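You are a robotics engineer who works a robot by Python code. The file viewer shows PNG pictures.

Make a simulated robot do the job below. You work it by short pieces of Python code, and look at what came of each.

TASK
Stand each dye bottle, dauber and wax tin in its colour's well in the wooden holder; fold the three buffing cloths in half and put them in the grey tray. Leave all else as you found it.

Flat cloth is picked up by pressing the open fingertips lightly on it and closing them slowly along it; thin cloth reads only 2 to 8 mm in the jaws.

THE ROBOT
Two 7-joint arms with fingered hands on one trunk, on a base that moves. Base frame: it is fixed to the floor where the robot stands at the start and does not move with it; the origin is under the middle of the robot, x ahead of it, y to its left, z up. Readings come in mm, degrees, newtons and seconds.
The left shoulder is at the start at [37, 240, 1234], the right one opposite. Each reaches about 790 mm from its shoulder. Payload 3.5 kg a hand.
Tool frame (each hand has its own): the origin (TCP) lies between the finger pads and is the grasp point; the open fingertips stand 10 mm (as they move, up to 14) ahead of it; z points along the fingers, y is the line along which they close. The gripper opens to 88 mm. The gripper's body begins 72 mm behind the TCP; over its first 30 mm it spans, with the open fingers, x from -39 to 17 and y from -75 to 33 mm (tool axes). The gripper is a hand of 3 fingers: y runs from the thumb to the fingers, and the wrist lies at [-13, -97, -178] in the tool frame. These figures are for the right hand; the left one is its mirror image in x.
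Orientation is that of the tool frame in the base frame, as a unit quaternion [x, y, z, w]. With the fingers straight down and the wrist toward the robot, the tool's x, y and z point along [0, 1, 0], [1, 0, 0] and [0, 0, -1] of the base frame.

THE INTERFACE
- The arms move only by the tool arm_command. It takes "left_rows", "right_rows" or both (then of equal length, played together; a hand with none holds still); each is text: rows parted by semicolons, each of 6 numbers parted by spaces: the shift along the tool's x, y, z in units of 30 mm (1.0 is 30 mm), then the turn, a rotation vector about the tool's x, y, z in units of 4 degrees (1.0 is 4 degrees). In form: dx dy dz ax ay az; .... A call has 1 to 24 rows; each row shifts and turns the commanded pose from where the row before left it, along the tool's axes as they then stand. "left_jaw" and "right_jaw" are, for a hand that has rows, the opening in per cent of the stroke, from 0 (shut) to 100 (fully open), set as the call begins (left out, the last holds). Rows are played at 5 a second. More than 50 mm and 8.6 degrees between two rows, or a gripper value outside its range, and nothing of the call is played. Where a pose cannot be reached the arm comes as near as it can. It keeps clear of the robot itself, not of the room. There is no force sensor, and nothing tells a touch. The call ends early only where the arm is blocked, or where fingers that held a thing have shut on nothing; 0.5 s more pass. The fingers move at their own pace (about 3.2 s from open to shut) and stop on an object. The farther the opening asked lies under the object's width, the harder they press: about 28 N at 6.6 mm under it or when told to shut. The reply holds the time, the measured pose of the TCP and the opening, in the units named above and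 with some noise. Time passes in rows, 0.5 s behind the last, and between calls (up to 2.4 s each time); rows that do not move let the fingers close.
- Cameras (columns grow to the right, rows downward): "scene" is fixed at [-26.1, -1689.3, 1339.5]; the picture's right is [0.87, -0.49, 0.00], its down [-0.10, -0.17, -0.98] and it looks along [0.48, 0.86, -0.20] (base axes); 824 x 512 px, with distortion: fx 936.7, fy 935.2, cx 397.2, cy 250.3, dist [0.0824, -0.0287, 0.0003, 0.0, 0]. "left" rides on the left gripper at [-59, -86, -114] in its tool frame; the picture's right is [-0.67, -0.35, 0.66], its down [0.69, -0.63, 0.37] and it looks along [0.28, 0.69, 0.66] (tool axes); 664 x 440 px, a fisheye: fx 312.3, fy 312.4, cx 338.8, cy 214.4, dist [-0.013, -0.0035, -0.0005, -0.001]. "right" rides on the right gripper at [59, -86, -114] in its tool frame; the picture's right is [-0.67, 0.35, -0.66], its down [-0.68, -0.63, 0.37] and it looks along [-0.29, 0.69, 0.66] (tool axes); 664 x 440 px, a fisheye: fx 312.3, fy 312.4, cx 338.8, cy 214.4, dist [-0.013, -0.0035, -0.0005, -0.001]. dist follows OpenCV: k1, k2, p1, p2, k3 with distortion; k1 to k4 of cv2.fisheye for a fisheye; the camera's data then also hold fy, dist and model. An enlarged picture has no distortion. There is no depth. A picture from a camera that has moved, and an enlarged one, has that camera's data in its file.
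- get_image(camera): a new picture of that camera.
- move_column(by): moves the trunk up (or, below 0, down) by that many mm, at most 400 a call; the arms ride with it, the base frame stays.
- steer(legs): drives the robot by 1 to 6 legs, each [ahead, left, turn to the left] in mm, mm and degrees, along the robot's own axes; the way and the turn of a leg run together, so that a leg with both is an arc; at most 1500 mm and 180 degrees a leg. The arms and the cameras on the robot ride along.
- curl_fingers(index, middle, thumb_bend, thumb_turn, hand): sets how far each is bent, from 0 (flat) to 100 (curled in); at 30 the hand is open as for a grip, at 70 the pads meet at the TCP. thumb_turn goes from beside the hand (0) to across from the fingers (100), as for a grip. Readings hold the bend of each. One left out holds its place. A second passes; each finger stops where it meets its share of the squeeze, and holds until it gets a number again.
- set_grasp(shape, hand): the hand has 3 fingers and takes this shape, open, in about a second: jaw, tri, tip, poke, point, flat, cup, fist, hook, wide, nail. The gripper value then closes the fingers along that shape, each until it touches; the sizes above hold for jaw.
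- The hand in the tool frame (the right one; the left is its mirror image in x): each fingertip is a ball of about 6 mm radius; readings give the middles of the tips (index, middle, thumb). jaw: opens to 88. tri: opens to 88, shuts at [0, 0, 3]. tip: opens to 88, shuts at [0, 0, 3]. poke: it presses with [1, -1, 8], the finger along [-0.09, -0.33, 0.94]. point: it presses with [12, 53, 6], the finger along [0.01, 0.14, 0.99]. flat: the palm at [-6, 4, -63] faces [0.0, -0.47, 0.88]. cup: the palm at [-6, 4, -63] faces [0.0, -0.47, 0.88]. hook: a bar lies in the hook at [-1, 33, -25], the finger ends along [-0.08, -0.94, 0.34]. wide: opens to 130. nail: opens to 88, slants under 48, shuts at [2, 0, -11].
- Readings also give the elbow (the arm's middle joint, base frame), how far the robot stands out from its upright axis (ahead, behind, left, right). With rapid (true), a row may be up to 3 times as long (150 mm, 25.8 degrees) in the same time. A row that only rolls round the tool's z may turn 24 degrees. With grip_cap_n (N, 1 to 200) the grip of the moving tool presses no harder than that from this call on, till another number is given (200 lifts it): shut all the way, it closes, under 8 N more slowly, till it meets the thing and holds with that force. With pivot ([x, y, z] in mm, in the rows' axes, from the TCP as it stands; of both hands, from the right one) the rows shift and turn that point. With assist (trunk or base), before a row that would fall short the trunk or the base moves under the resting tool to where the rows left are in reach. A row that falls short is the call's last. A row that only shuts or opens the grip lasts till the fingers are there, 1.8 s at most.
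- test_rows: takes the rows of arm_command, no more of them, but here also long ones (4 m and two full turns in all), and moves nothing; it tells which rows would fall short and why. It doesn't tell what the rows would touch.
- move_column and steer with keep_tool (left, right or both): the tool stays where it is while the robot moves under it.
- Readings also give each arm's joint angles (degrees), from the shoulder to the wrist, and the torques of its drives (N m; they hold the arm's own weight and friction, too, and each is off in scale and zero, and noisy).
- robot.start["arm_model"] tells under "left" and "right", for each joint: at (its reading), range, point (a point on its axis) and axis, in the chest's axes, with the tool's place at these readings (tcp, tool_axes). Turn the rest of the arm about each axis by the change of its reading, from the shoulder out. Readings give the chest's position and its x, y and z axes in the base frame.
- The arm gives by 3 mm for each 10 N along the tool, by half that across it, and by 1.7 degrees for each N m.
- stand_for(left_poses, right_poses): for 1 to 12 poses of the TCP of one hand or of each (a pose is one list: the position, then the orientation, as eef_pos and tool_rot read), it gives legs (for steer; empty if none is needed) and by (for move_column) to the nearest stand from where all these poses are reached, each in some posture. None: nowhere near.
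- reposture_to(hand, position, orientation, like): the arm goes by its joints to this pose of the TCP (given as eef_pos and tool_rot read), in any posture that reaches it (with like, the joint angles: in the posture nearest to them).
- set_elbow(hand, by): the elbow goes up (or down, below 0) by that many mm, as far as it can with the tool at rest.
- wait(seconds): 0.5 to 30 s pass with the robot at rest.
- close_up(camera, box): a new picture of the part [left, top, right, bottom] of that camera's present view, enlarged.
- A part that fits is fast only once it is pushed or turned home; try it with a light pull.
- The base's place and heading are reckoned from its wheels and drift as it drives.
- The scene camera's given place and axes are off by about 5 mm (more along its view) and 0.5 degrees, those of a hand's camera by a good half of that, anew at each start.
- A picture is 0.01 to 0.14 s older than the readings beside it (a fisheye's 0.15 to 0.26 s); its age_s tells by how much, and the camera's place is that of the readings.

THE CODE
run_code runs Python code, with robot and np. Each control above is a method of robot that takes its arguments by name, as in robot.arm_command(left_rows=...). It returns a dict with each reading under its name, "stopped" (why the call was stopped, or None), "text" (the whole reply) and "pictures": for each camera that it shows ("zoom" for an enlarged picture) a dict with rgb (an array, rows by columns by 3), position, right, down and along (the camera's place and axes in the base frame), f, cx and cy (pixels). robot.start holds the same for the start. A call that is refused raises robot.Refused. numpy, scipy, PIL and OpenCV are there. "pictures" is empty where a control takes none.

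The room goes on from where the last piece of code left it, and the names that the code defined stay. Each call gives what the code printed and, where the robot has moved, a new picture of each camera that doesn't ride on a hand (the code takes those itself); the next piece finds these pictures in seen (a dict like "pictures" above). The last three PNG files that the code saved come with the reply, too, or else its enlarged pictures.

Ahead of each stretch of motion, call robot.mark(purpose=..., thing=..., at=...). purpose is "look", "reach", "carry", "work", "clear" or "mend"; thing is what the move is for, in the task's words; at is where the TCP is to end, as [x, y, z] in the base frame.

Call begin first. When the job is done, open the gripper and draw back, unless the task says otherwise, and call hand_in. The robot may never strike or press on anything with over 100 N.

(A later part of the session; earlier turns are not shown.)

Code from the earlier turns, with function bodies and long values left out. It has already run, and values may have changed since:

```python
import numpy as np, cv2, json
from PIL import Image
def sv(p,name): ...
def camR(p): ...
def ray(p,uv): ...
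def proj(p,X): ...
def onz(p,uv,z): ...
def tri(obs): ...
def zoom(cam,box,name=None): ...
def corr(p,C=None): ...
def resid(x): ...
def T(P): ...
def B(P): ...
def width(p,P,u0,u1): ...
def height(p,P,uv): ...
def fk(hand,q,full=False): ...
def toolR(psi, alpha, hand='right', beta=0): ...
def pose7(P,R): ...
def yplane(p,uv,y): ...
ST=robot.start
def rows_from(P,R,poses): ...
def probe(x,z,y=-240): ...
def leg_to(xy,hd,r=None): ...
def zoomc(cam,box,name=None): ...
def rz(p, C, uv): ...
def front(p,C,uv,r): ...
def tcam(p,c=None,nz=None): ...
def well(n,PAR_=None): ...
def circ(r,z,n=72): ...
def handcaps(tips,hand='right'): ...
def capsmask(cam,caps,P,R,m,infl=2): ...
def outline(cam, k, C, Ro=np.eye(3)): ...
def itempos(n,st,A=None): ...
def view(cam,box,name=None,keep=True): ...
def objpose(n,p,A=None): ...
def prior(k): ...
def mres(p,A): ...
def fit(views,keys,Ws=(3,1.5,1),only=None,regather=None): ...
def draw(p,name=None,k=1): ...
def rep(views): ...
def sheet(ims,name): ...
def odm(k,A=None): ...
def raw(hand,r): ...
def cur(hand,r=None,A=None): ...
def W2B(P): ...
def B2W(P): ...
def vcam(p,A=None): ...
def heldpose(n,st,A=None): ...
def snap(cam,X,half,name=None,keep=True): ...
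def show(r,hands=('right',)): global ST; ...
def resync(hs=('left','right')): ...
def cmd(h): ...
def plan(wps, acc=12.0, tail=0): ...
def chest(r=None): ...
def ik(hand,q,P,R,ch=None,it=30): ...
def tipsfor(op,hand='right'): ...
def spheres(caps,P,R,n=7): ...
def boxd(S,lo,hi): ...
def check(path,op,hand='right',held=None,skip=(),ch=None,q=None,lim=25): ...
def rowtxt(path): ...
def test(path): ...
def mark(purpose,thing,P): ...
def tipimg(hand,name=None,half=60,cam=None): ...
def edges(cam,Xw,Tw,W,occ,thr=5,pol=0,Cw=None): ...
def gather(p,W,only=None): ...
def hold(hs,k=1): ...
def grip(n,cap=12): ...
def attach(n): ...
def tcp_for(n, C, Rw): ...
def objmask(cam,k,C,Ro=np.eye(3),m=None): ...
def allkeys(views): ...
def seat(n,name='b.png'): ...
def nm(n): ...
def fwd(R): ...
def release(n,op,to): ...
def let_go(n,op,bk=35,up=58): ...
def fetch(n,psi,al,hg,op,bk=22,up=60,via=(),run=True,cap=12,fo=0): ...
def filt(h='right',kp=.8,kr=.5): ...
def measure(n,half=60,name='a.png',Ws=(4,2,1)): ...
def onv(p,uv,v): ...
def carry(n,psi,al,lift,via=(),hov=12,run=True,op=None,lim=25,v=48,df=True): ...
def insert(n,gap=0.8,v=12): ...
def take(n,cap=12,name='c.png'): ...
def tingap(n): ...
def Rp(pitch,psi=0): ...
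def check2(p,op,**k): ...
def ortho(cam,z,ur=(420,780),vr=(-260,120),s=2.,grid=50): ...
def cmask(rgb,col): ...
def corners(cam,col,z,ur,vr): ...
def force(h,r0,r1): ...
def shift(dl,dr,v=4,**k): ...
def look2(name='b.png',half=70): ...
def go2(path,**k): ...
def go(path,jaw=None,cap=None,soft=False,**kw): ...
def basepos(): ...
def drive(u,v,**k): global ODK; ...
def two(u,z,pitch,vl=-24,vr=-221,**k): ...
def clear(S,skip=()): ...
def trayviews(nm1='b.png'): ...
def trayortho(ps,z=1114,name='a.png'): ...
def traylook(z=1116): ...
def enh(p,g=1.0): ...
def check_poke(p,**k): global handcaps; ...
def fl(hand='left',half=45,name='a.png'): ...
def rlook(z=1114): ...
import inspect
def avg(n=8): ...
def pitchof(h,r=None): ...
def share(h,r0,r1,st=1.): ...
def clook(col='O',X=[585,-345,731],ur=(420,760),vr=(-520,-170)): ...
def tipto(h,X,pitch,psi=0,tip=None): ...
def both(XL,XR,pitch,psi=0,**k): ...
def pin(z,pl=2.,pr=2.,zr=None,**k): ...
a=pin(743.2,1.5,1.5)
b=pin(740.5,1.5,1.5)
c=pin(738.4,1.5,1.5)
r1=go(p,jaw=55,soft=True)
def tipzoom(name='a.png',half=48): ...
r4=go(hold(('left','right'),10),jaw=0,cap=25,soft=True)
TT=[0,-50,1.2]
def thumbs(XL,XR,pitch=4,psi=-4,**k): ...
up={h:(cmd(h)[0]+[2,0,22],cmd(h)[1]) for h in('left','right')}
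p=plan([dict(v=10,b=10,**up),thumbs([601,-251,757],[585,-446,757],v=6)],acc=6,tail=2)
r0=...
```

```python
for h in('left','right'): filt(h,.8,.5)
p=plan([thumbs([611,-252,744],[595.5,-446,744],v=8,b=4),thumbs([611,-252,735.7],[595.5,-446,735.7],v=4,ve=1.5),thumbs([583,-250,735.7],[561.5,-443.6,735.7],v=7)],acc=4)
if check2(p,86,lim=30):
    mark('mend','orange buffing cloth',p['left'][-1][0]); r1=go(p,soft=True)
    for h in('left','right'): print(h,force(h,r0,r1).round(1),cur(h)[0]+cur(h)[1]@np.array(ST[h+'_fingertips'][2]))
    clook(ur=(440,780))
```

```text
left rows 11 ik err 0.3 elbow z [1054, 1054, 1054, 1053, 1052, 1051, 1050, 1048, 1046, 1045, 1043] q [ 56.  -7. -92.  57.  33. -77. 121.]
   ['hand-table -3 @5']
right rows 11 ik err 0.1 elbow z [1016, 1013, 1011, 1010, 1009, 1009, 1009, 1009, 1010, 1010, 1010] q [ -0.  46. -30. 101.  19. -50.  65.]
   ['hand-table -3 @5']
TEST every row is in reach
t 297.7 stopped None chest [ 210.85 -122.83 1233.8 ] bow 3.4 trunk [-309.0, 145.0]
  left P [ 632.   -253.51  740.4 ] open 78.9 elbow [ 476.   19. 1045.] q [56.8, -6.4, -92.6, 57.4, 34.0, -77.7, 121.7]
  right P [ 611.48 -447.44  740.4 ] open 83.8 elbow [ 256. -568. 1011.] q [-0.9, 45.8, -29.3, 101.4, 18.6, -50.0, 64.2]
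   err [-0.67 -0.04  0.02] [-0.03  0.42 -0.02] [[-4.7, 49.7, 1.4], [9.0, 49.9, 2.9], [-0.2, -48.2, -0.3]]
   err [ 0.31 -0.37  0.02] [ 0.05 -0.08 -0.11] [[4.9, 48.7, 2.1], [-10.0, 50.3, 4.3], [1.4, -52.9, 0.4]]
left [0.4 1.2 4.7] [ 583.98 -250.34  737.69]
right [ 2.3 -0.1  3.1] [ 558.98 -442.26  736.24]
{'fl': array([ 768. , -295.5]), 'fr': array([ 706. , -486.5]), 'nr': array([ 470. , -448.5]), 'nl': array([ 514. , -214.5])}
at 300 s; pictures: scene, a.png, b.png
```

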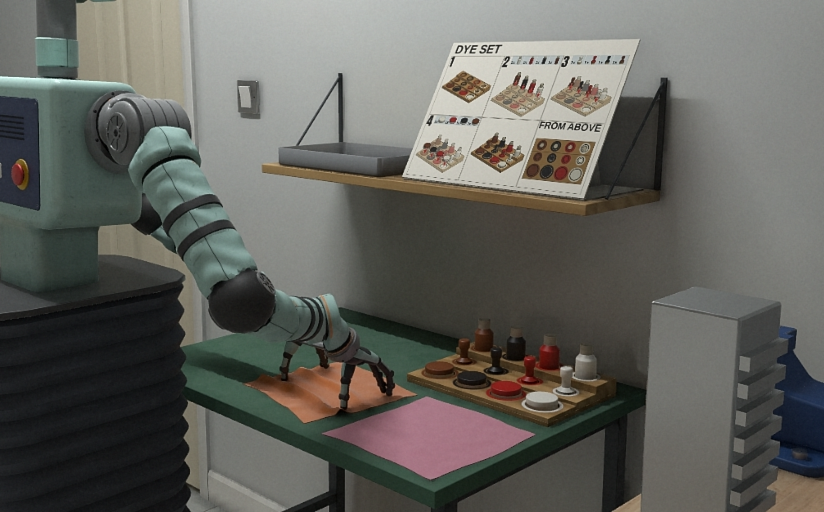

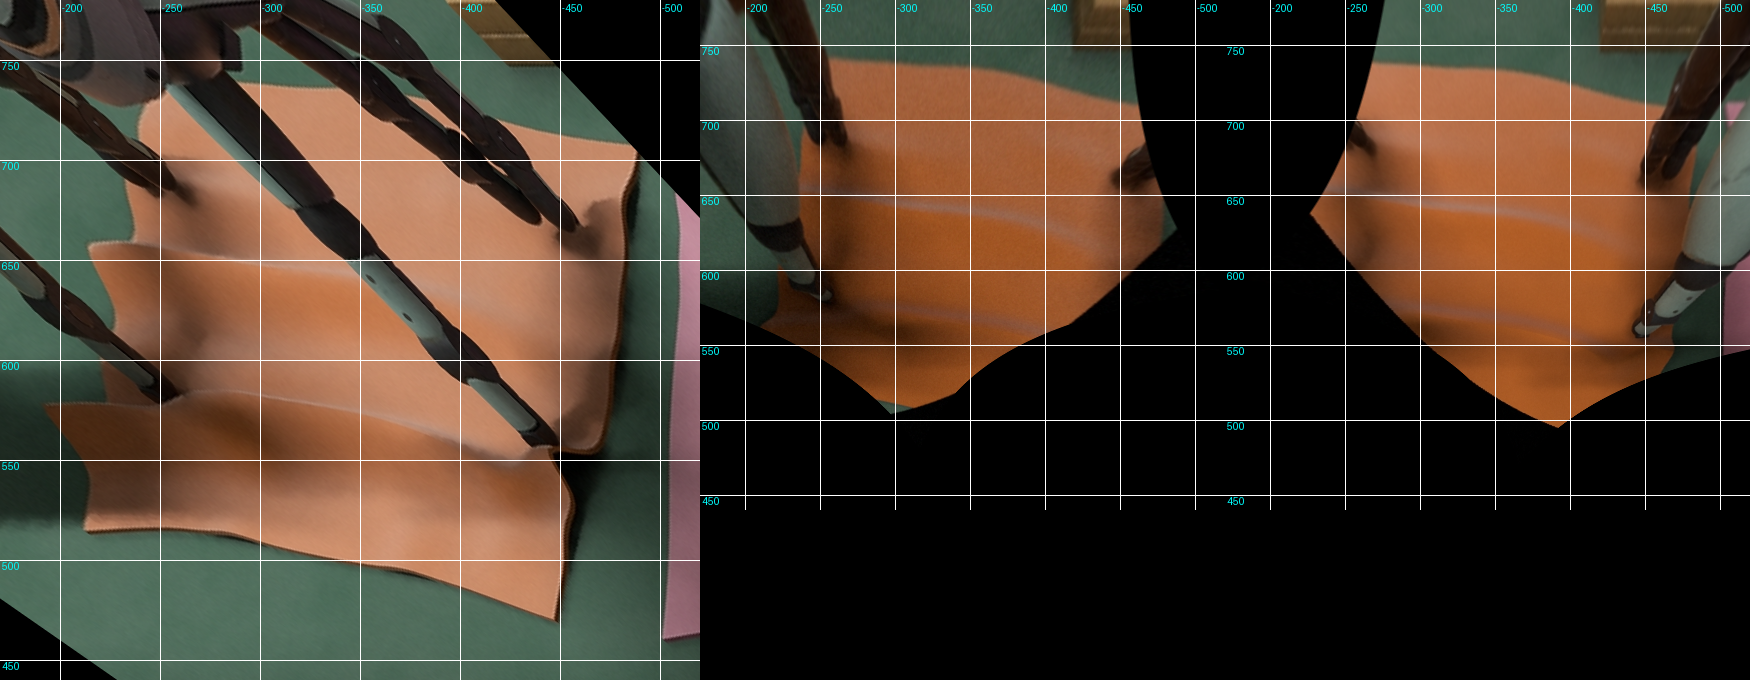

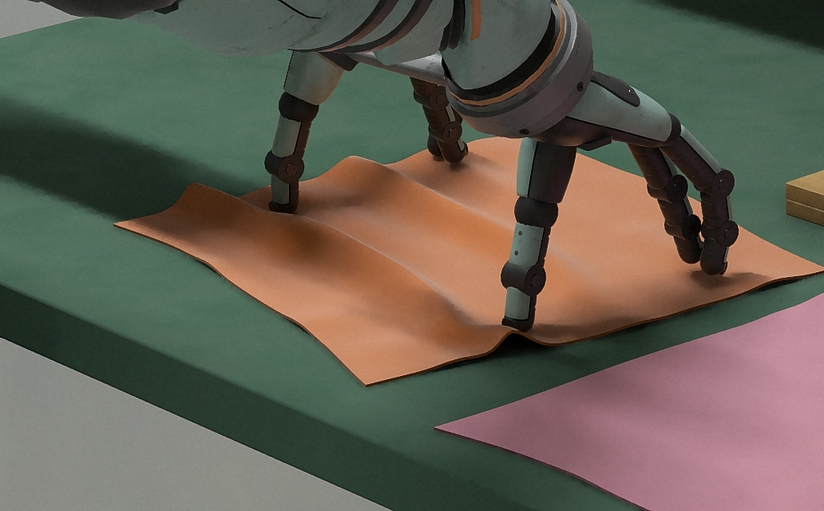

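```python
L=lambda X,**k: dict(left=tipto('left',X,4,-4,TT),**k)
p=plan([L([571,-249,735.7],v=6,ve=2),L([573,-249,743],v=5,b=3),L([584,-250.5,743],v=6,b=3),L([584,-250.5,735.6],v=4)],acc=4)
if check2(p,86,lim=30):
    mark('mend','orange buffing cloth',p['left'][-1][0]); r1=go(p,soft=True)
    for h in('left','right'): print(h,force(h,r0,r1).round(1),cur(h)[0]+cur(h)[1]@np.array(ST[h+'_fingertips'][2]))
    clook(ur=(440,780))
```

```text
left rows 8 ik err 0.2 elbow z [1043, 1042, 1041, 1043, 1045, 1046, 1046, 1045] q [ 57.  -7. -93.  56.  34. -77. 121.]
   ['hand-table -3 @8']
TEST every row is in reach
t 304.1 stopped None chest [ 210.  -122.9 1233.8] bow 3.3 trunk [-309.0, 145.0]
  left P [ 633.03 -253.91  741.  ] open 82.2 elbow [ 474.   19. 1044.] q [56.5, -6.6, -91.9, 56.9, 33.5, -77.6, 121.1]
   err [-0.64  0.06  0.72] [-0.06  0.26  0.14] [[-4.7, 49.7, 1.4], [9.0, 49.9, 2.9], [0.4, -50.6, 1.1]]
left [-1.4  3.3  7.6] [ 582.75 -250.13  736.6 ]
right [-3.4 -1.2  5.9] [ 562.68 -445.2   736.65]
{'fl': array([ 736.5, -292.5]), 'fr': array([ 706. , -486.5]), 'nr': array([ 472.5, -445.5]), 'nl': array([ 516.5, -214. ])}
at 306 s; pictures: scene, a.png, b.png
```

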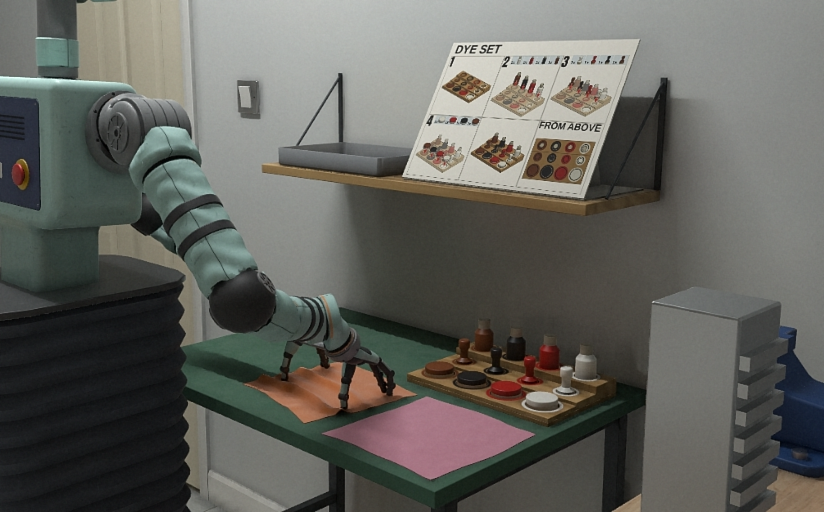

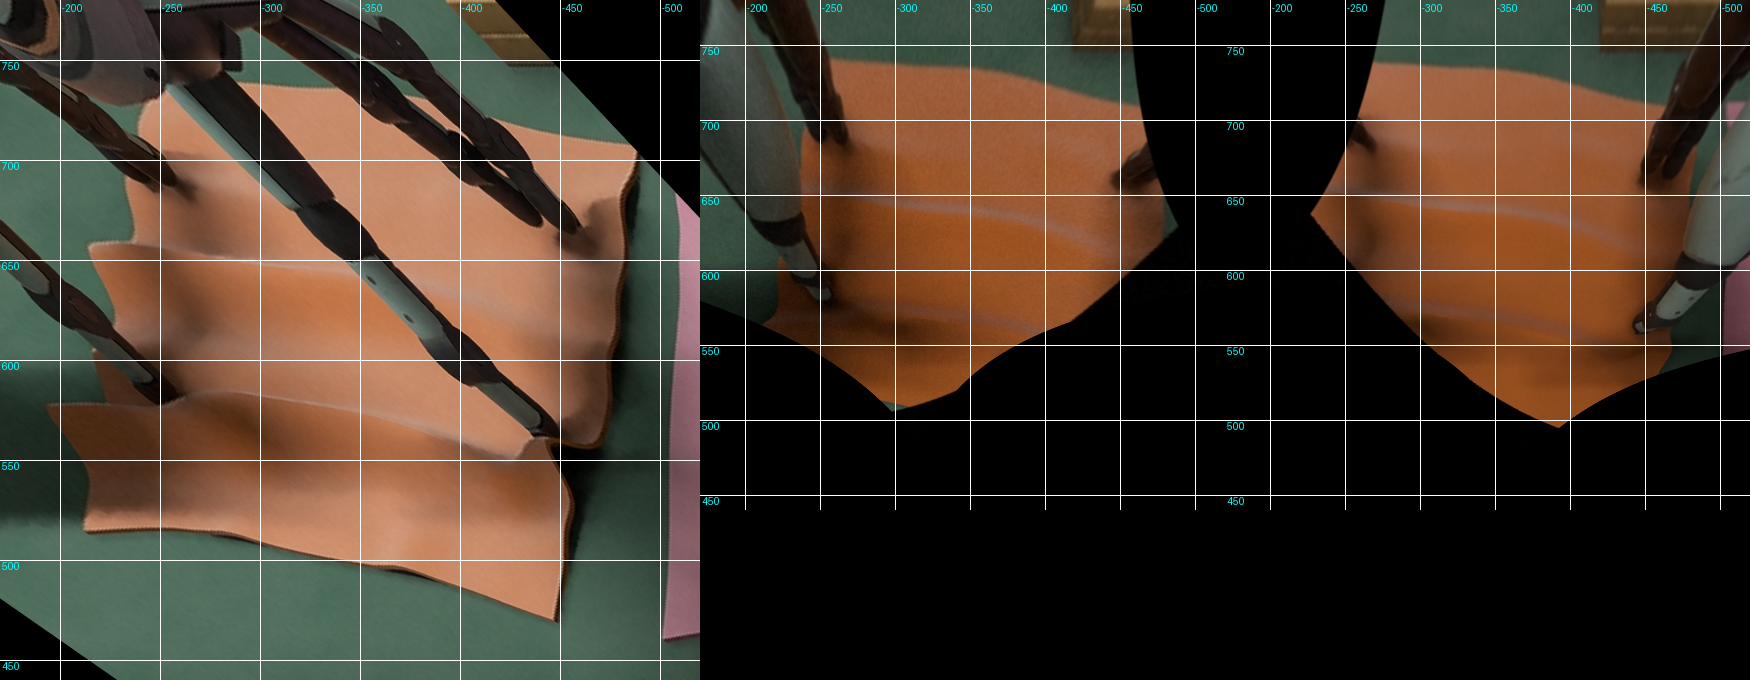

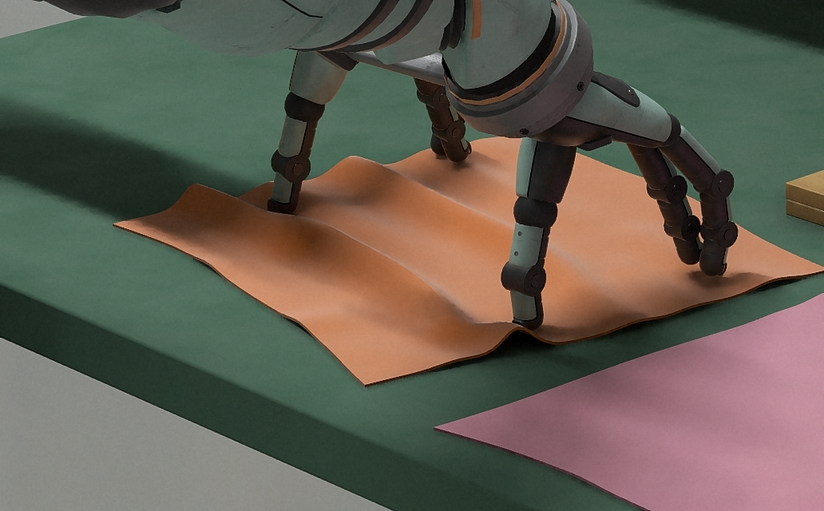

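```python
FT=[9,49.9,2.9]
F=lambda X,pt=-5,**k: dict(left=tipto('left',X,pt,-4,FT),**k)
p=plan([dict(left=(cmd('left')[0]+[3,0,17],Rp(2,-4)),v=9,b=8),F([722,-256,752],v=14,b=8),F([724,-256,735.8],v=5,ve=1.5),F([744,-258,735.8],v=6)],acc=4,tail=1)
if check2(p,86,lim=30):
    mark('mend','orange buffing cloth',p['left'][-1][0]); r1=go(p,soft=True)
    for h in('left',): print(h,force(h,r0,r1).round(1),cur(h)[0]+cur(h)[1]@np.array(ST[h+'_fingertips'][1]))
    clook(ur=(440,780))
```

```text
left rows 15 ik err 8.2 elbow z [1046, 1049, 1053, 1057, 1062, 1067, 1070, 1069, 1068, 1068, 1069, 1072, 1075, 1080, 1080] q [ 64. -23. -85.  12.  49. -50.  85.]
   ['hand-table -2 @10']
TEST left hand would fall short: row 13, 14 (row 13: the arm would meet the robot's body; short by 6.0 mm and 0.0 degrees; the last pose is in reach with the trunk moved by -100.0 mm; with assist the robot looks for a place from which the rows are in reach)
at 309 s; pictures: scene
```

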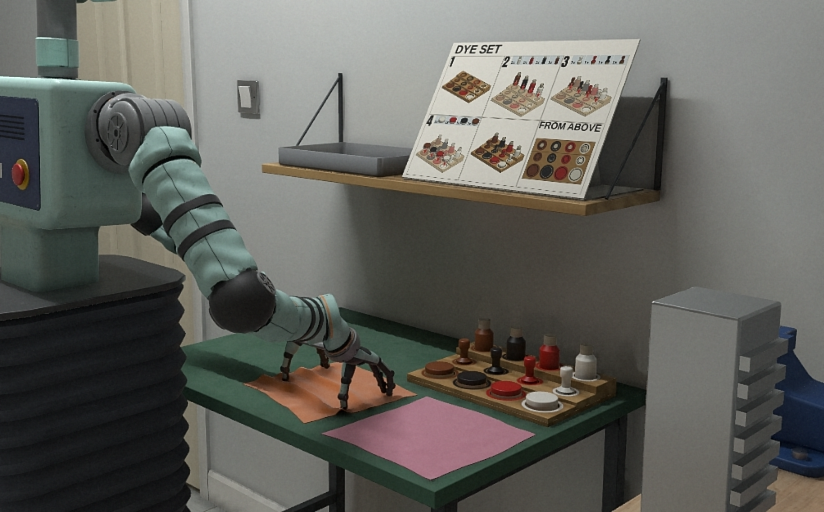

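```python
F=lambda X,pt=-4,ps=-22,**k: dict(left=tipto('left',X,pt,ps,FT),**k)
p=plan([dict(left=(cmd('left')[0]+[3,0,17],Rp(2,-6)),v=12,b=10),F([722,-254,752],v=20,b=8),F([724,-254,735.8],v=5,ve=1.5),F([744,-256,735.8],v=6)],acc=5,tail=1)
if check2(p,86,lim=30):
    mark('mend','orange buffing cloth',p['left'][-1][0]); r1=go(p,soft=True)
    for h in('left',): print(h,force(h,r0,r1).round(1),cur(h)[0]+cur(h)[1]@np.array(ST[h+'_fingertips'][1]))
    clook(ur=(440,780))
```

```text
left rows 18 ik err 0.3 elbow z [1047, 1051, 1054, 1056, 1059, 1063, 1068, 1073, 1076, 1077, 1075, 1073, 1072, 1072, 1073, 1074, 1075, 1075] q [ 64.  -6. -92.  40.  50. -47.  79.]
   ['hand-table -2 @14']
TEST every row is in reach
t 315.3 stopped None chest [ 209.09 -122.42 1233.6 ] bow 3.3 trunk [-309.0, 145.0]
  left P [ 693.47 -246.37  743.4 ] open 87.5 elbow [ 498.   15. 1074.] q [64.1, -5.3, -91.9, 42.6, 48.3, -48.6, 80.6]
   err [-1.19 -0.59  1.23] [-0.14 -0.49 -0.29] [[-4.7, 49.7, 1.4], [10.6, 50.9, 3.6], [0.4, -50.6, 1.1]]
left [-10.5   4.4  11.4] [ 744.3  -255.74  736.72]
{'fl': array([ 731., -251.]), 'fr': array([ 700. , -488.5]), 'nr': array([ 470.5, -447.5]), 'nl': array([ 521.5, -210. ])}
at 317 s; pictures: scene, a.png, b.png
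```

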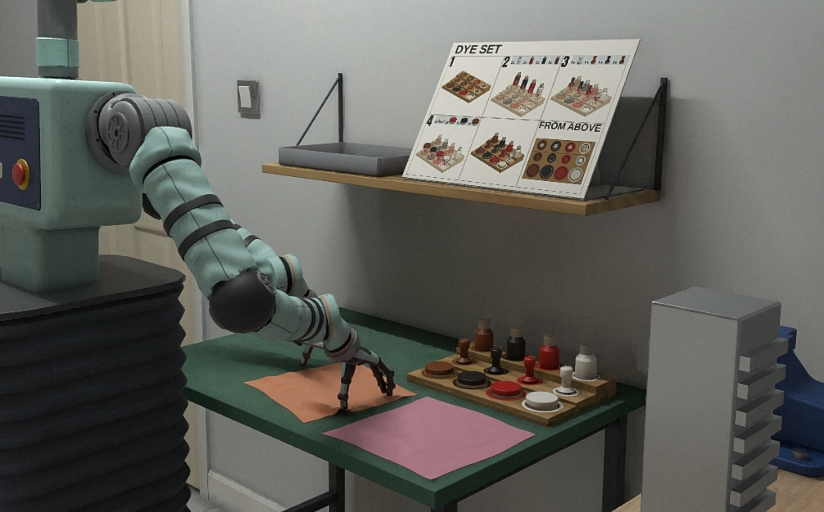

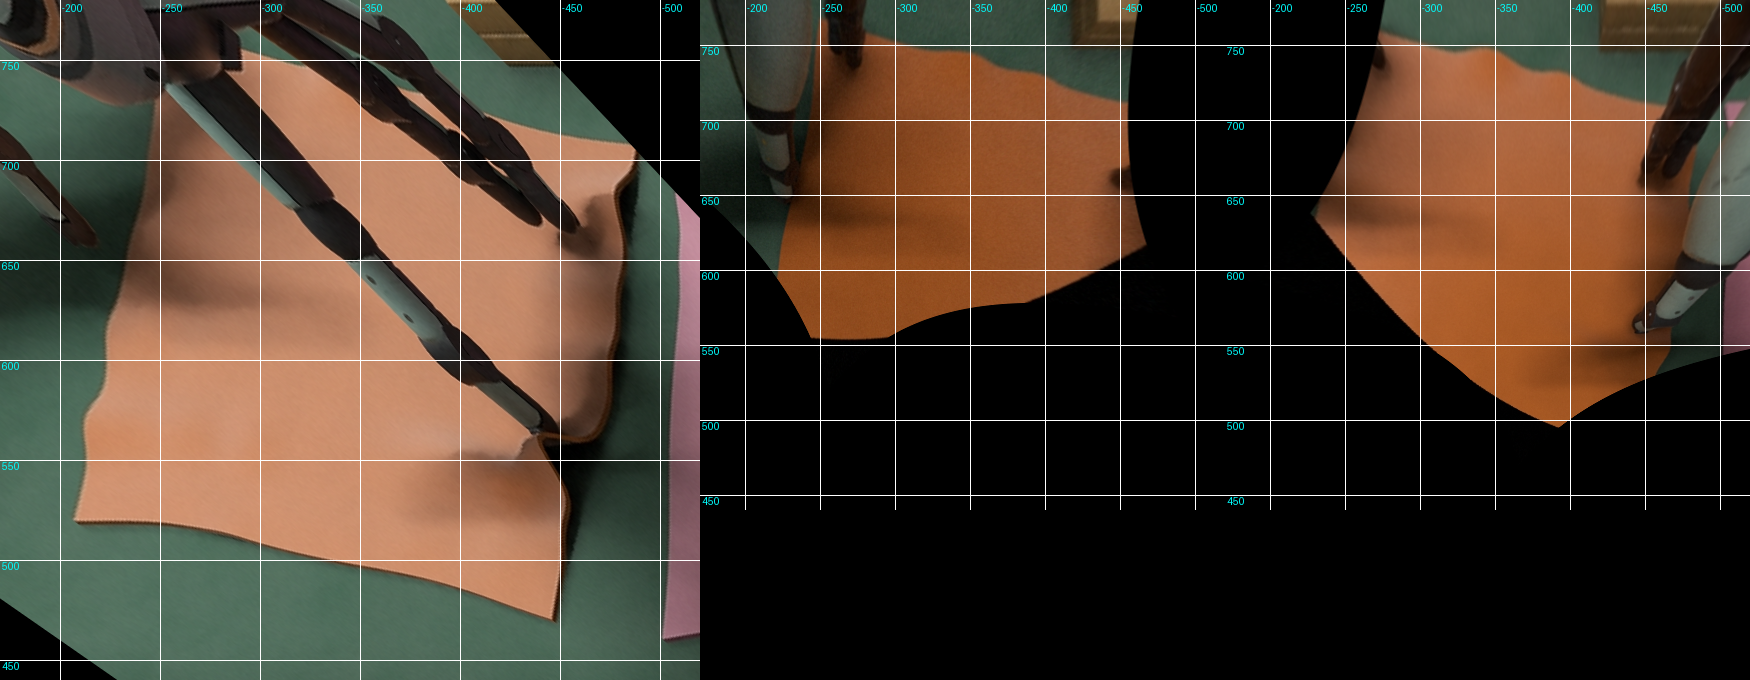

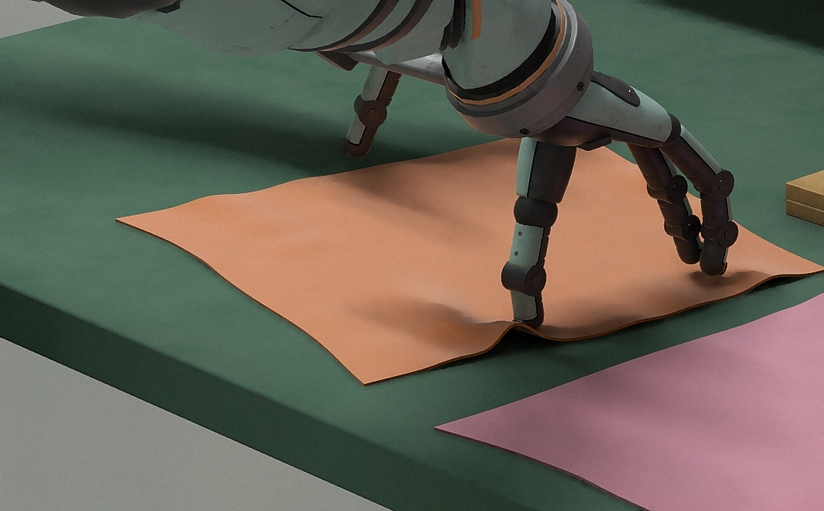

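```python
filt('left',.5,.5)
L=lambda X,**k: dict(left=tipto('left',X,4,-10,TT),**k)
XR=cmd('right')[0]+cmd('right')[1]@np.array(TT); print(XR)
e=np.array([np.cos(np.radians(10)),-np.sin(np.radians(10)),0])
XL=np.array([611,-250,735.8])
p=plan([dict(left=(cmd('left')[0]+[-3,0,14],Rp(-2,-21)),v=10,b=8),L(XL+[1,0,11],v=20,b=6),L(XL,v=5,ve=1.5),thumbs(XL+26*e,XR+26*e+[0,0,.2],4,-10,v=6)],acc=5,tail=0)
if check2(p,86,lim=30):
    mark('work','orange buffing cloth',p['left'][-1][0]); r1=go(p,soft=True)
    for h in('left','right'): print(h,force(h,r0,r1).round(1),cur(h)[0]+cur(h)[1]@np.array(ST[h+'_fingertips'][2]))
    clook(ur=(440,780))
```

```text
[ 561.5 -443.6  735.7]
left rows 17 ik err 0.3 elbow z [1075, 1077, 1076, 1073, 1069, 1064, 1060, 1057, 1055, 1053, 1054, 1055, 1056, 1057, 1059, 1060, 1061] q [ 61. -12. -92.  39.  34. -57. 105.]
   ['hand-table -3 @11']
right rows 17 ik err 0.1 elbow z [1009, 1009, 1009, 1009, 1009, 1009, 1009, 1009, 1009, 1009, 1009, 1007, 1005, 1004, 1002, 1001, 999] q [  3.  42. -28.  97.  19. -54.  67.]
   ['hand-table -3 @8']
TEST every row is in reach
t 323.9 stopped None chest [ 209.79 -122.52 1233.2 ] bow 3.4 trunk [-309.0, 145.0]
  left P [ 685.17 -263.01  740.6 ] open 87.5 elbow [ 477.   -7. 1061.] q [61.0, -10.8, -91.9, 40.4, 34.8, -58.5, 105.0]
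  right P [ 634.94 -457.    740.5 ] open 75.9 elbow [ 274. -557. 1003.] q [2.5, 43.1, -28.0, 97.5, 19.2, -54.3, 68.0]
   err [-0.47  0.16  0.12] [-0.05  0.78  0.11] [[-4.7, 49.7, 1.4], [9.3, 49.8, 3.3], [0.3, -51.5, 0.8]]
   err [-1.2  -0.24 -0.08] [ 0.03  0.02 -0.04] [[4.9, 48.7, 2.1], [-10.0, 50.3, 4.3], [0.7, -47.6, -0.2]]
left [-8.7  4.7 11.4] [ 634.61 -253.9   736.89]
right [-1.9 -0.1  3.1] [ 588.29 -448.03  737.4 ]
{'fl': array([ 731.5, -170. ]), 'fr': array([ 706.5, -485. ]), 'nr': array([ 480.5, -448. ]), 'nl': array([ 528., -211.])}
at 326 s; pictures: scene, a.png, b.png
```

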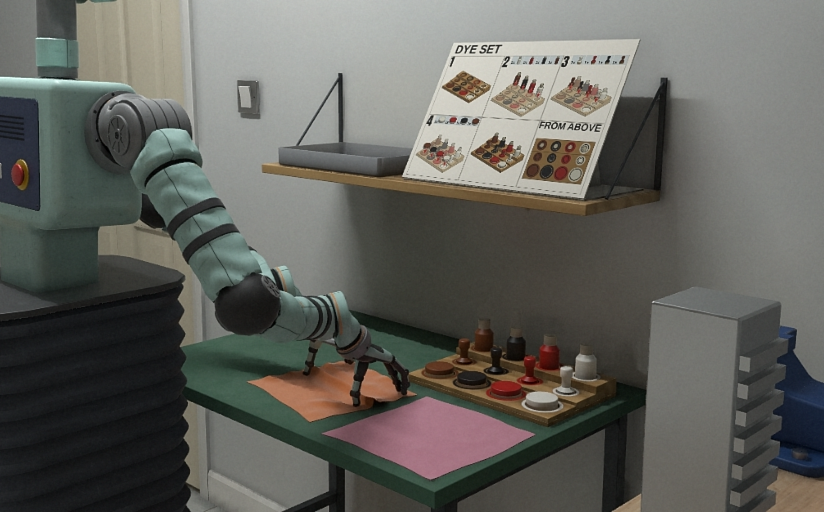

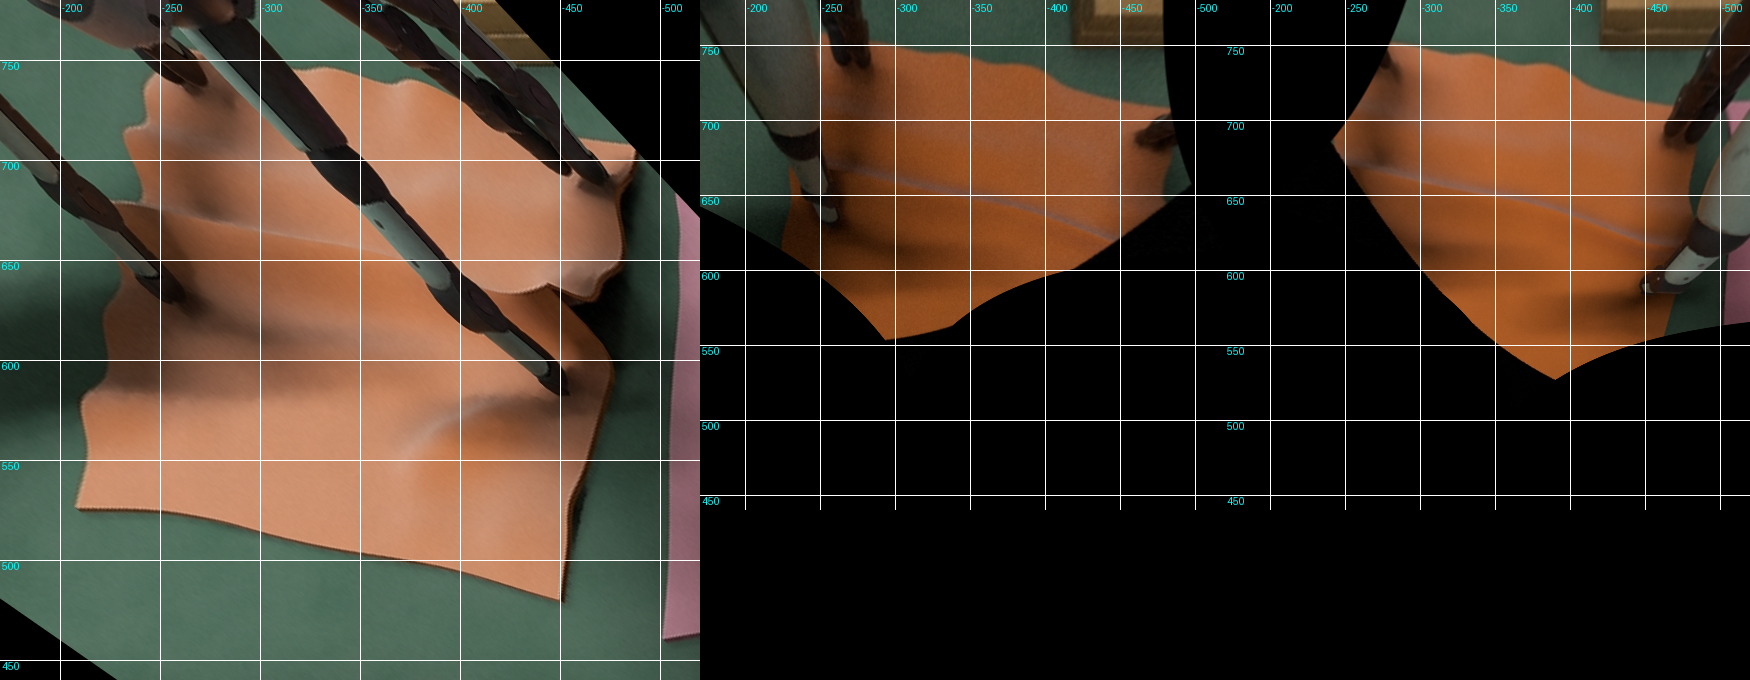

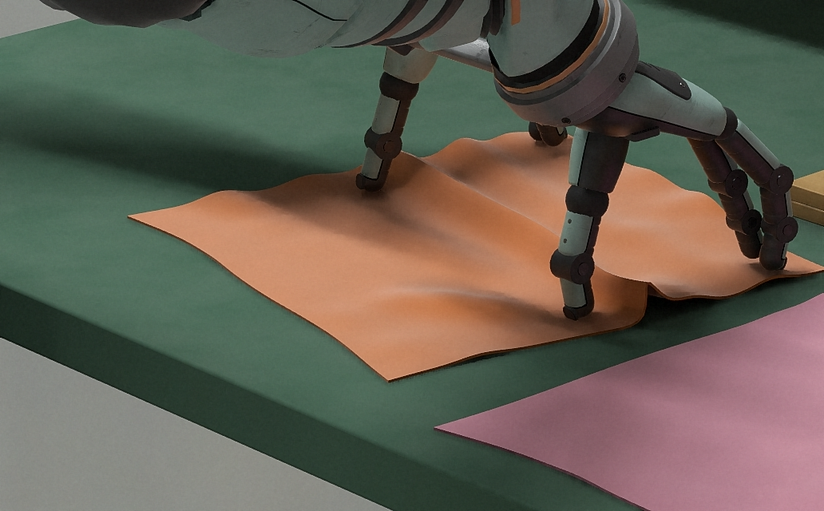

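```python
e1=snap('scene',[612,-475,738],32,keep=False); e2=snap('scene',[595,-470,733],125,keep=False)
Image.fromarray(np.array(enh(e1))).resize((1648,1022),Image.LANCZOS).save('a.png')
Image.fromarray(np.array(enh(e2))).resize((1648,1022),Image.LANCZOS).save('b.png')
f1=snap('left',[660,-250,735],50,keep=False); f2=snap('right',[615,-460,735],50,keep=False); sheet([enh(f1),enh(f2)],'c.png')
```

```text
at 332 s; pictures: a.png, b.png, c.png
```

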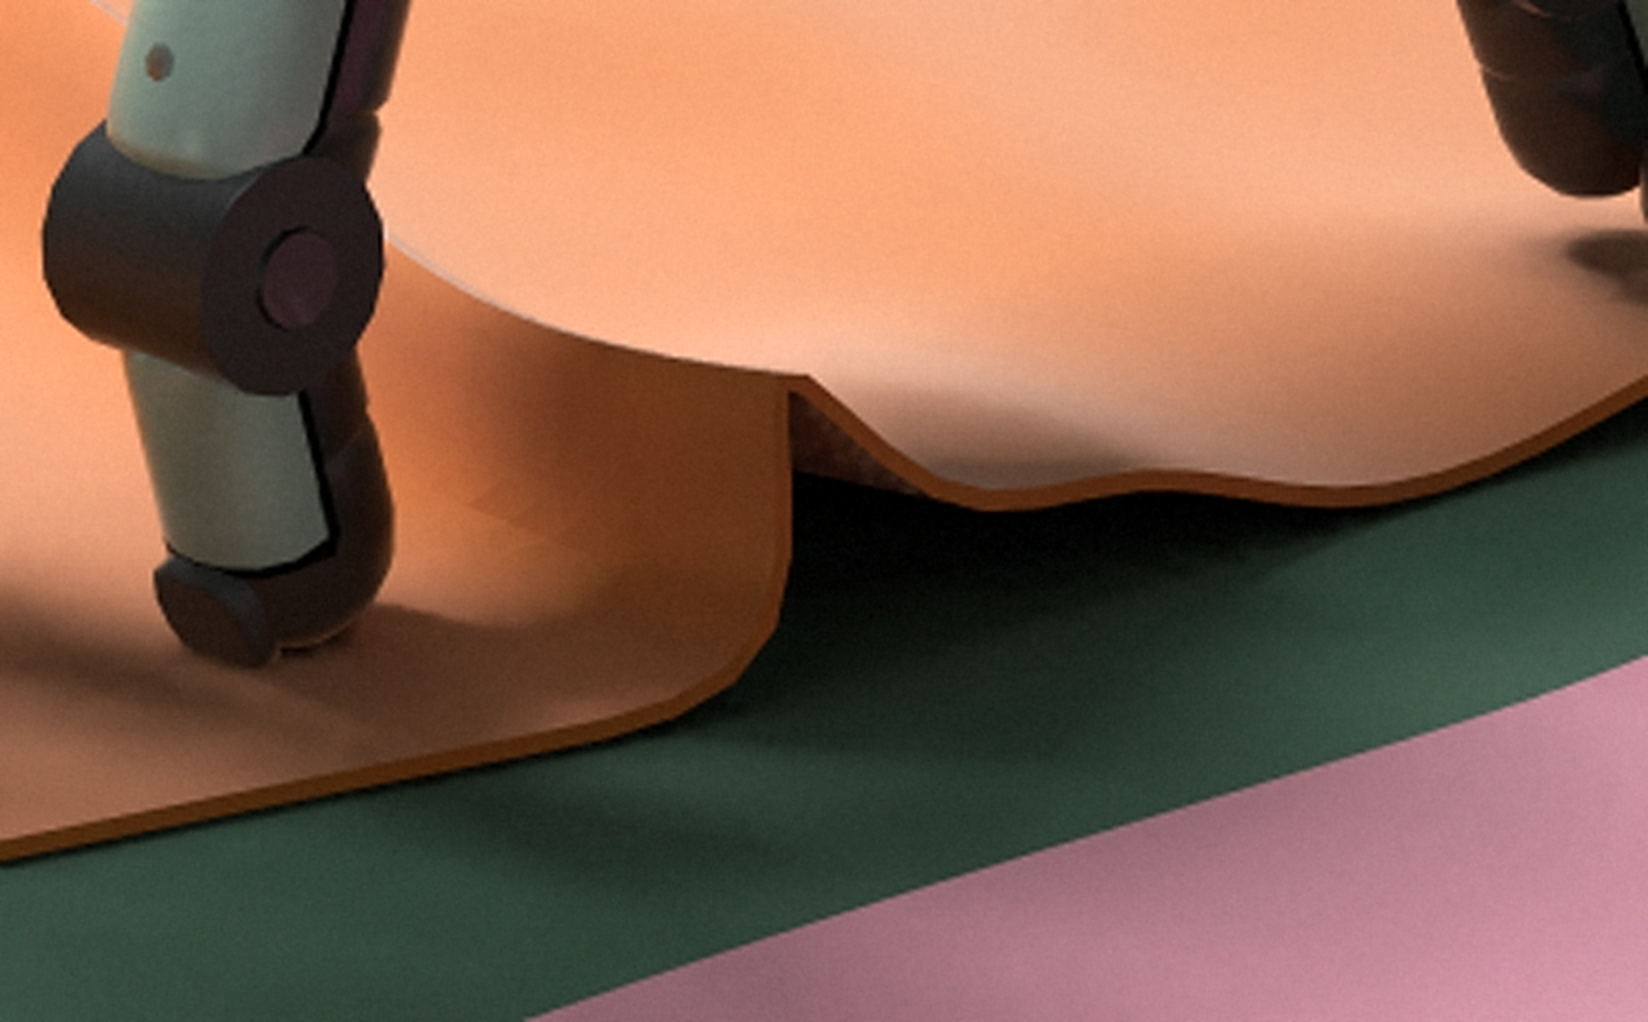

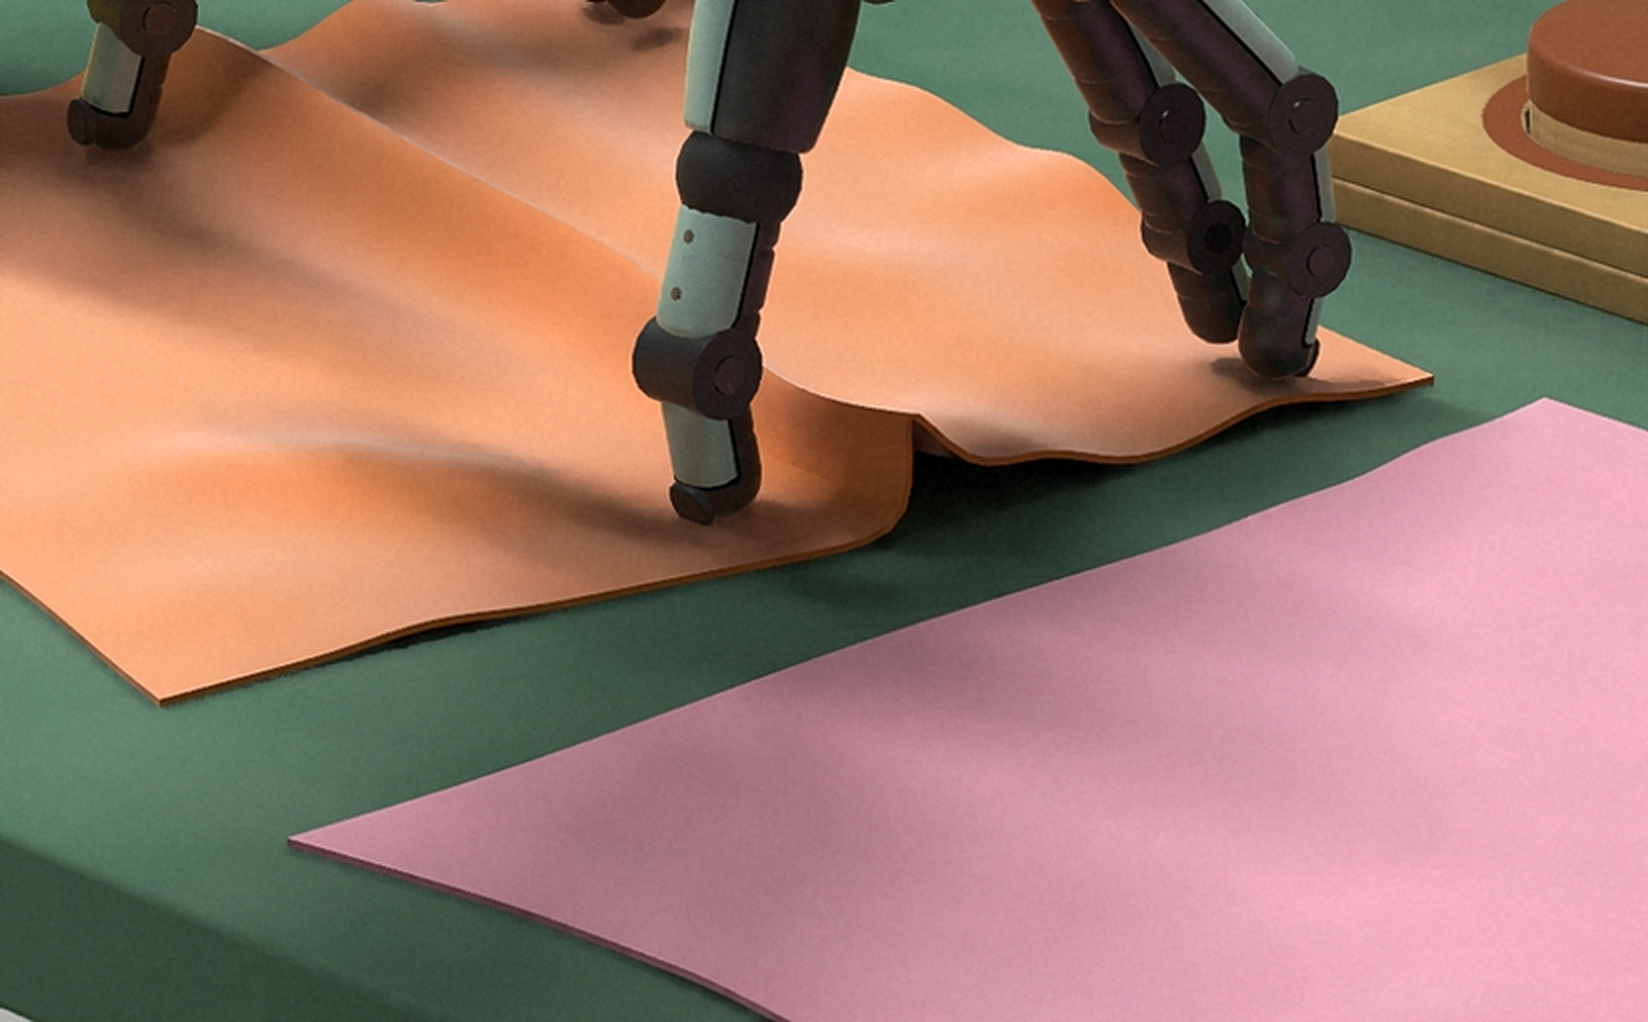

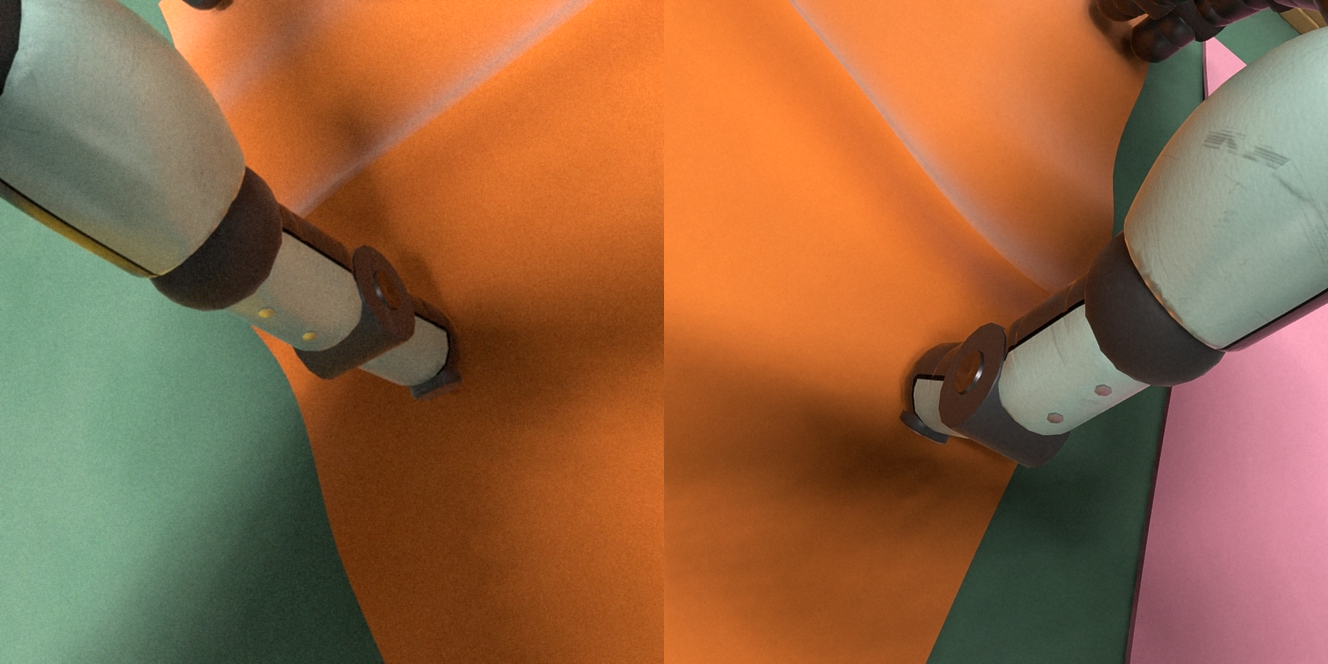

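```python
c1=vcam(e1); c2=vcam(e2)
N=onz(c2,(161/2,703/2),731); Fc=onz(c2,(1433/2,380/2),731); print(N,Fc)
for n,uv in dict(a=(0,850),b=(600,735),c=(735,680),d=(1400,493)).items(): print(n,onz(c1,(uv[0]/2,uv[1]/2),731))
B=onz(c1,(600/2,735/2),731); D=onz(c1,(1400/2,493/2),731)
def onplane(c,uv,A,B):
    n=np.cross(B-A,[0,0,1]); o,d=ray(c,uv); return o+d*((A-o)@n)/(d@n)
pts=[(600,735),(675,708),(735,680),(775,625),(786,550),(786,385),(800,382),(860,440),(930,490),(990,500),(1060,495),(1150,480),(1250,488),(1330,497),(1400,493)]
X=np.array([onplane(c1,(u/2,v/2),B,D) for u,v in pts]); print(X.round(1)); s_=np.r_[0,np.cumsum(np.linalg.norm(np.diff(X,axis=0),axis=1))]; print(s_.round(1))
print('near',np.linalg.norm(B-N)+s_[5]+.5,'far',np.linalg.norm(Fc-D)+s_[-1]-s_[6]+.5)
```

```text
[ 481.24 -450.08  731.  ] [ 706.83 -488.29  731.  ]
a [ 555.49 -464.5   731.  ]
b [ 591.54 -475.51  731.  ]
c [ 602.93 -474.75  731.  ]
d [ 651.   -480.54  731.  ]
[[ 591.5 -475.5  731. ]
 [ 597.  -476.   731.3]
 [ 601.4 -476.3  731.9]
 [ 604.3 -476.6  734.4]
 [ 605.1 -476.7  738.7]
 [ 605.1 -476.7  748.6]
 [ 606.2 -476.7  748.6]
 [ 610.6 -477.1  744. ]
 [ 615.7 -477.6  739.8]
 [ 620.2 -477.9  738.1]
 [ 625.4 -478.4  737.1]
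 [ 632.1 -478.9  736.4]
 [ 639.6 -479.6  734.1]
 [ 645.7 -480.1  732.1]
 [ 651.  -480.5  731. ]]
[ 0.   5.5  9.9 13.8 18.2 28.1 29.2 35.5 42.2 47.  52.3 59.1 67.  73.4 78.8]
near 141.8336664989657 far 106.53100047985207
at 332 s; pictures: none, as the robot has not moved
```

```python
FTs={'left':[9.3,49.9,3.0],'right':[-9.6,50.2,3.6]}
def fing(XL,XR,pl=-9,pr=-9,sl=-10,sr=-10,**k): return dict(left=tipto('left',XL,pl,sl,FTs['left']),right=tipto('right',XR,pr,sr,FTs['right']),**k)
for h in('left','right'): print(h,cur(h)[0]+cur(h)[1]@np.array(ST[h+'_fingertips'][1]))
AL=np.array([737,-262,735.9]); AR=np.array([686,-471,735.9])
p=plan([fing(AL+[-2,0,8],AR+[-2,0,8],-5,-8,-24,-10,v=16,b=4),fing(AL,AR,-6,-9,-27,-10,v=8,ve=1.5),fing(AL+17*e,AR+[29,-2,0],-6,-9,-27,-10,v=7)],acc=5,tail=1)
if check2(p,86,lim=30):
    mark('mend','orange buffing cloth',p['left'][-1][0]); r1=go(p,soft=True)
    for h in('left','right'): print(h,cur(h)[0]+cur(h)[1]@np.array(ST[h+'_fingertips'][1]))
    clook(ur=(440,790))
```

```text
left [ 735.94 -262.41  740.09]
right [ 682.9  -475.65  739.7 ]
left rows 17 ik err 0.3 elbow z [1062, 1063, 1065, 1068, 1071, 1074, 1076, 1077, 1077, 1077, 1076, 1077, 1077, 1077, 1078, 1078, 1078] q [ 65. -11. -90.  29.  60. -42.  60.]
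   ['hand-table -2 @1']
right rows 17 ik err 0.3 elbow z [1002, 1003, 1006, 1008, 1011, 1013, 1015, 1016, 1016, 1015, 1015, 1015, 1015, 1015, 1015, 1015, 1015] q [ 16.  44. -31.  88.  44. -66.  61.]
   ['hand-table -2 @1', 'hand-holder 19 @17']
TEST every row is in reach
Traceback (most recent call last):
  File "code117", line 7, in <module>
    mark('mend','orange buffing cloth',p['left'][-1][0]); r1=go(p,soft=True)
    ~~~~^^^^^^^^^^^^^^^^^^^^^^^^^^^^^^^^^^^^^^^^^^^^^^^^
  File "code19", line 94, in mark
    def mark(purpose,thing,P): robot.mark(purpose=purpose,thing=thing,at=[float(round(v,1)) for v in W2B(P)])
                                                                                                     ~~~^^^
  File "code18", line 10, in W2B
    Rz,t=odm(ODK); return B(Rz.T@(np.array(P,float)-t))
                          ~^^^^^^^^^^^^^^^^^^^^^^^^^^^^
TypeError: 'numpy.ndarray' object is not callable
at 335 s; pictures: scene
```

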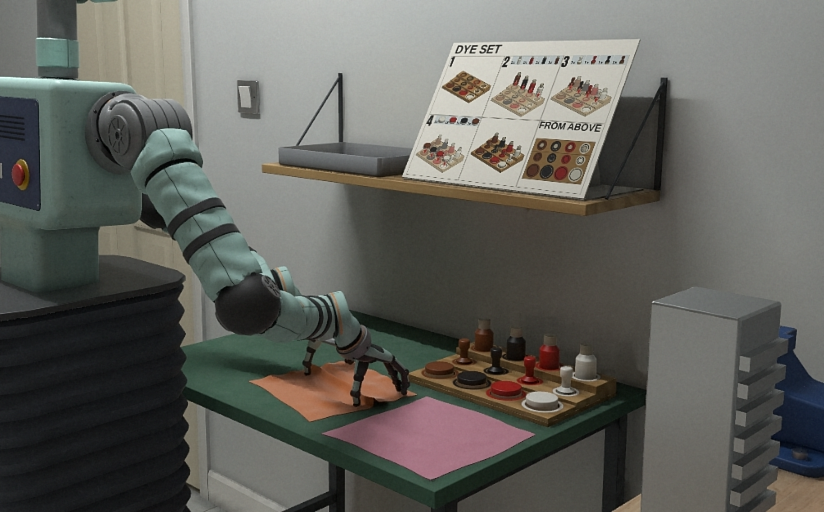

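```python
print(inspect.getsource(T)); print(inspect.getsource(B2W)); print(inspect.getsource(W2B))
import types,dis
used={}
def names(co):
    for i in dis.get_instructions(co):
        if i.opname=='LOAD_GLOBAL': yield i.argval
    for c_ in co.co_consts:
        if isinstance(c_,types.CodeType): yield from names(c_)
for k,f in list(globals().items()):
    if isinstance(f,types.FunctionType) and f.__code__.co_filename.startswith('code'):
        for n in names(f.__code__):
            if len(n)<=3 and n in globals(): used.setdefault(n,set()).add(k)
for n,v in used.items(): print(n,type(globals()[n]).__name__,sorted(v)[:6])
```

```text
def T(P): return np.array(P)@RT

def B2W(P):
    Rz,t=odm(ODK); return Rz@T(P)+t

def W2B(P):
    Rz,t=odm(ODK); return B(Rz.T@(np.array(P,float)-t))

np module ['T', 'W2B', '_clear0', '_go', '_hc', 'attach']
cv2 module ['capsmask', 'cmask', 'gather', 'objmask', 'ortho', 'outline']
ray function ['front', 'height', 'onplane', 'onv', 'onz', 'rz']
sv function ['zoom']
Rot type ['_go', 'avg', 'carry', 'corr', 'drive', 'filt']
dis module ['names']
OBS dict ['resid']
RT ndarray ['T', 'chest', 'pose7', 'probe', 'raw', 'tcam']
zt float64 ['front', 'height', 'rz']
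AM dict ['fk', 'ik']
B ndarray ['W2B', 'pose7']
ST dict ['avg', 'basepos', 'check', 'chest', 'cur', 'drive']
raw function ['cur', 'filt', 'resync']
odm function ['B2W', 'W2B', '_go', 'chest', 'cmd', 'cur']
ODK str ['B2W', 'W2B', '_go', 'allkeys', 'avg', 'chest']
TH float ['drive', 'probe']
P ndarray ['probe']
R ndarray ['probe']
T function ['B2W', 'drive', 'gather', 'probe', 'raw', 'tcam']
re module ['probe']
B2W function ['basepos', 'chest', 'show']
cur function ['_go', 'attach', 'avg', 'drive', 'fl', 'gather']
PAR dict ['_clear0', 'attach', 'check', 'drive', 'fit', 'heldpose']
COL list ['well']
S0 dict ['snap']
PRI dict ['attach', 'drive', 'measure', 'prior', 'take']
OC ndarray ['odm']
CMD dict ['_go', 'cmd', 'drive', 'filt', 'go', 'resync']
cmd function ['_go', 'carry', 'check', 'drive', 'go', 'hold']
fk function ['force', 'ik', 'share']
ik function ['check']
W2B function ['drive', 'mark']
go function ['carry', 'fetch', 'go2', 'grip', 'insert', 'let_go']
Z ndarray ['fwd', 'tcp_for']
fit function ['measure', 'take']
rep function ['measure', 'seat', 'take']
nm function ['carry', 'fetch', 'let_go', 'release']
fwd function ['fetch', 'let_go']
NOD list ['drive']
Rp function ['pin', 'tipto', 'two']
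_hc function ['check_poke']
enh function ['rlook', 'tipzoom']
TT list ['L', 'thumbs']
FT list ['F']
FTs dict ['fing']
at 335 s; pictures: none, as the robot has not moved
```

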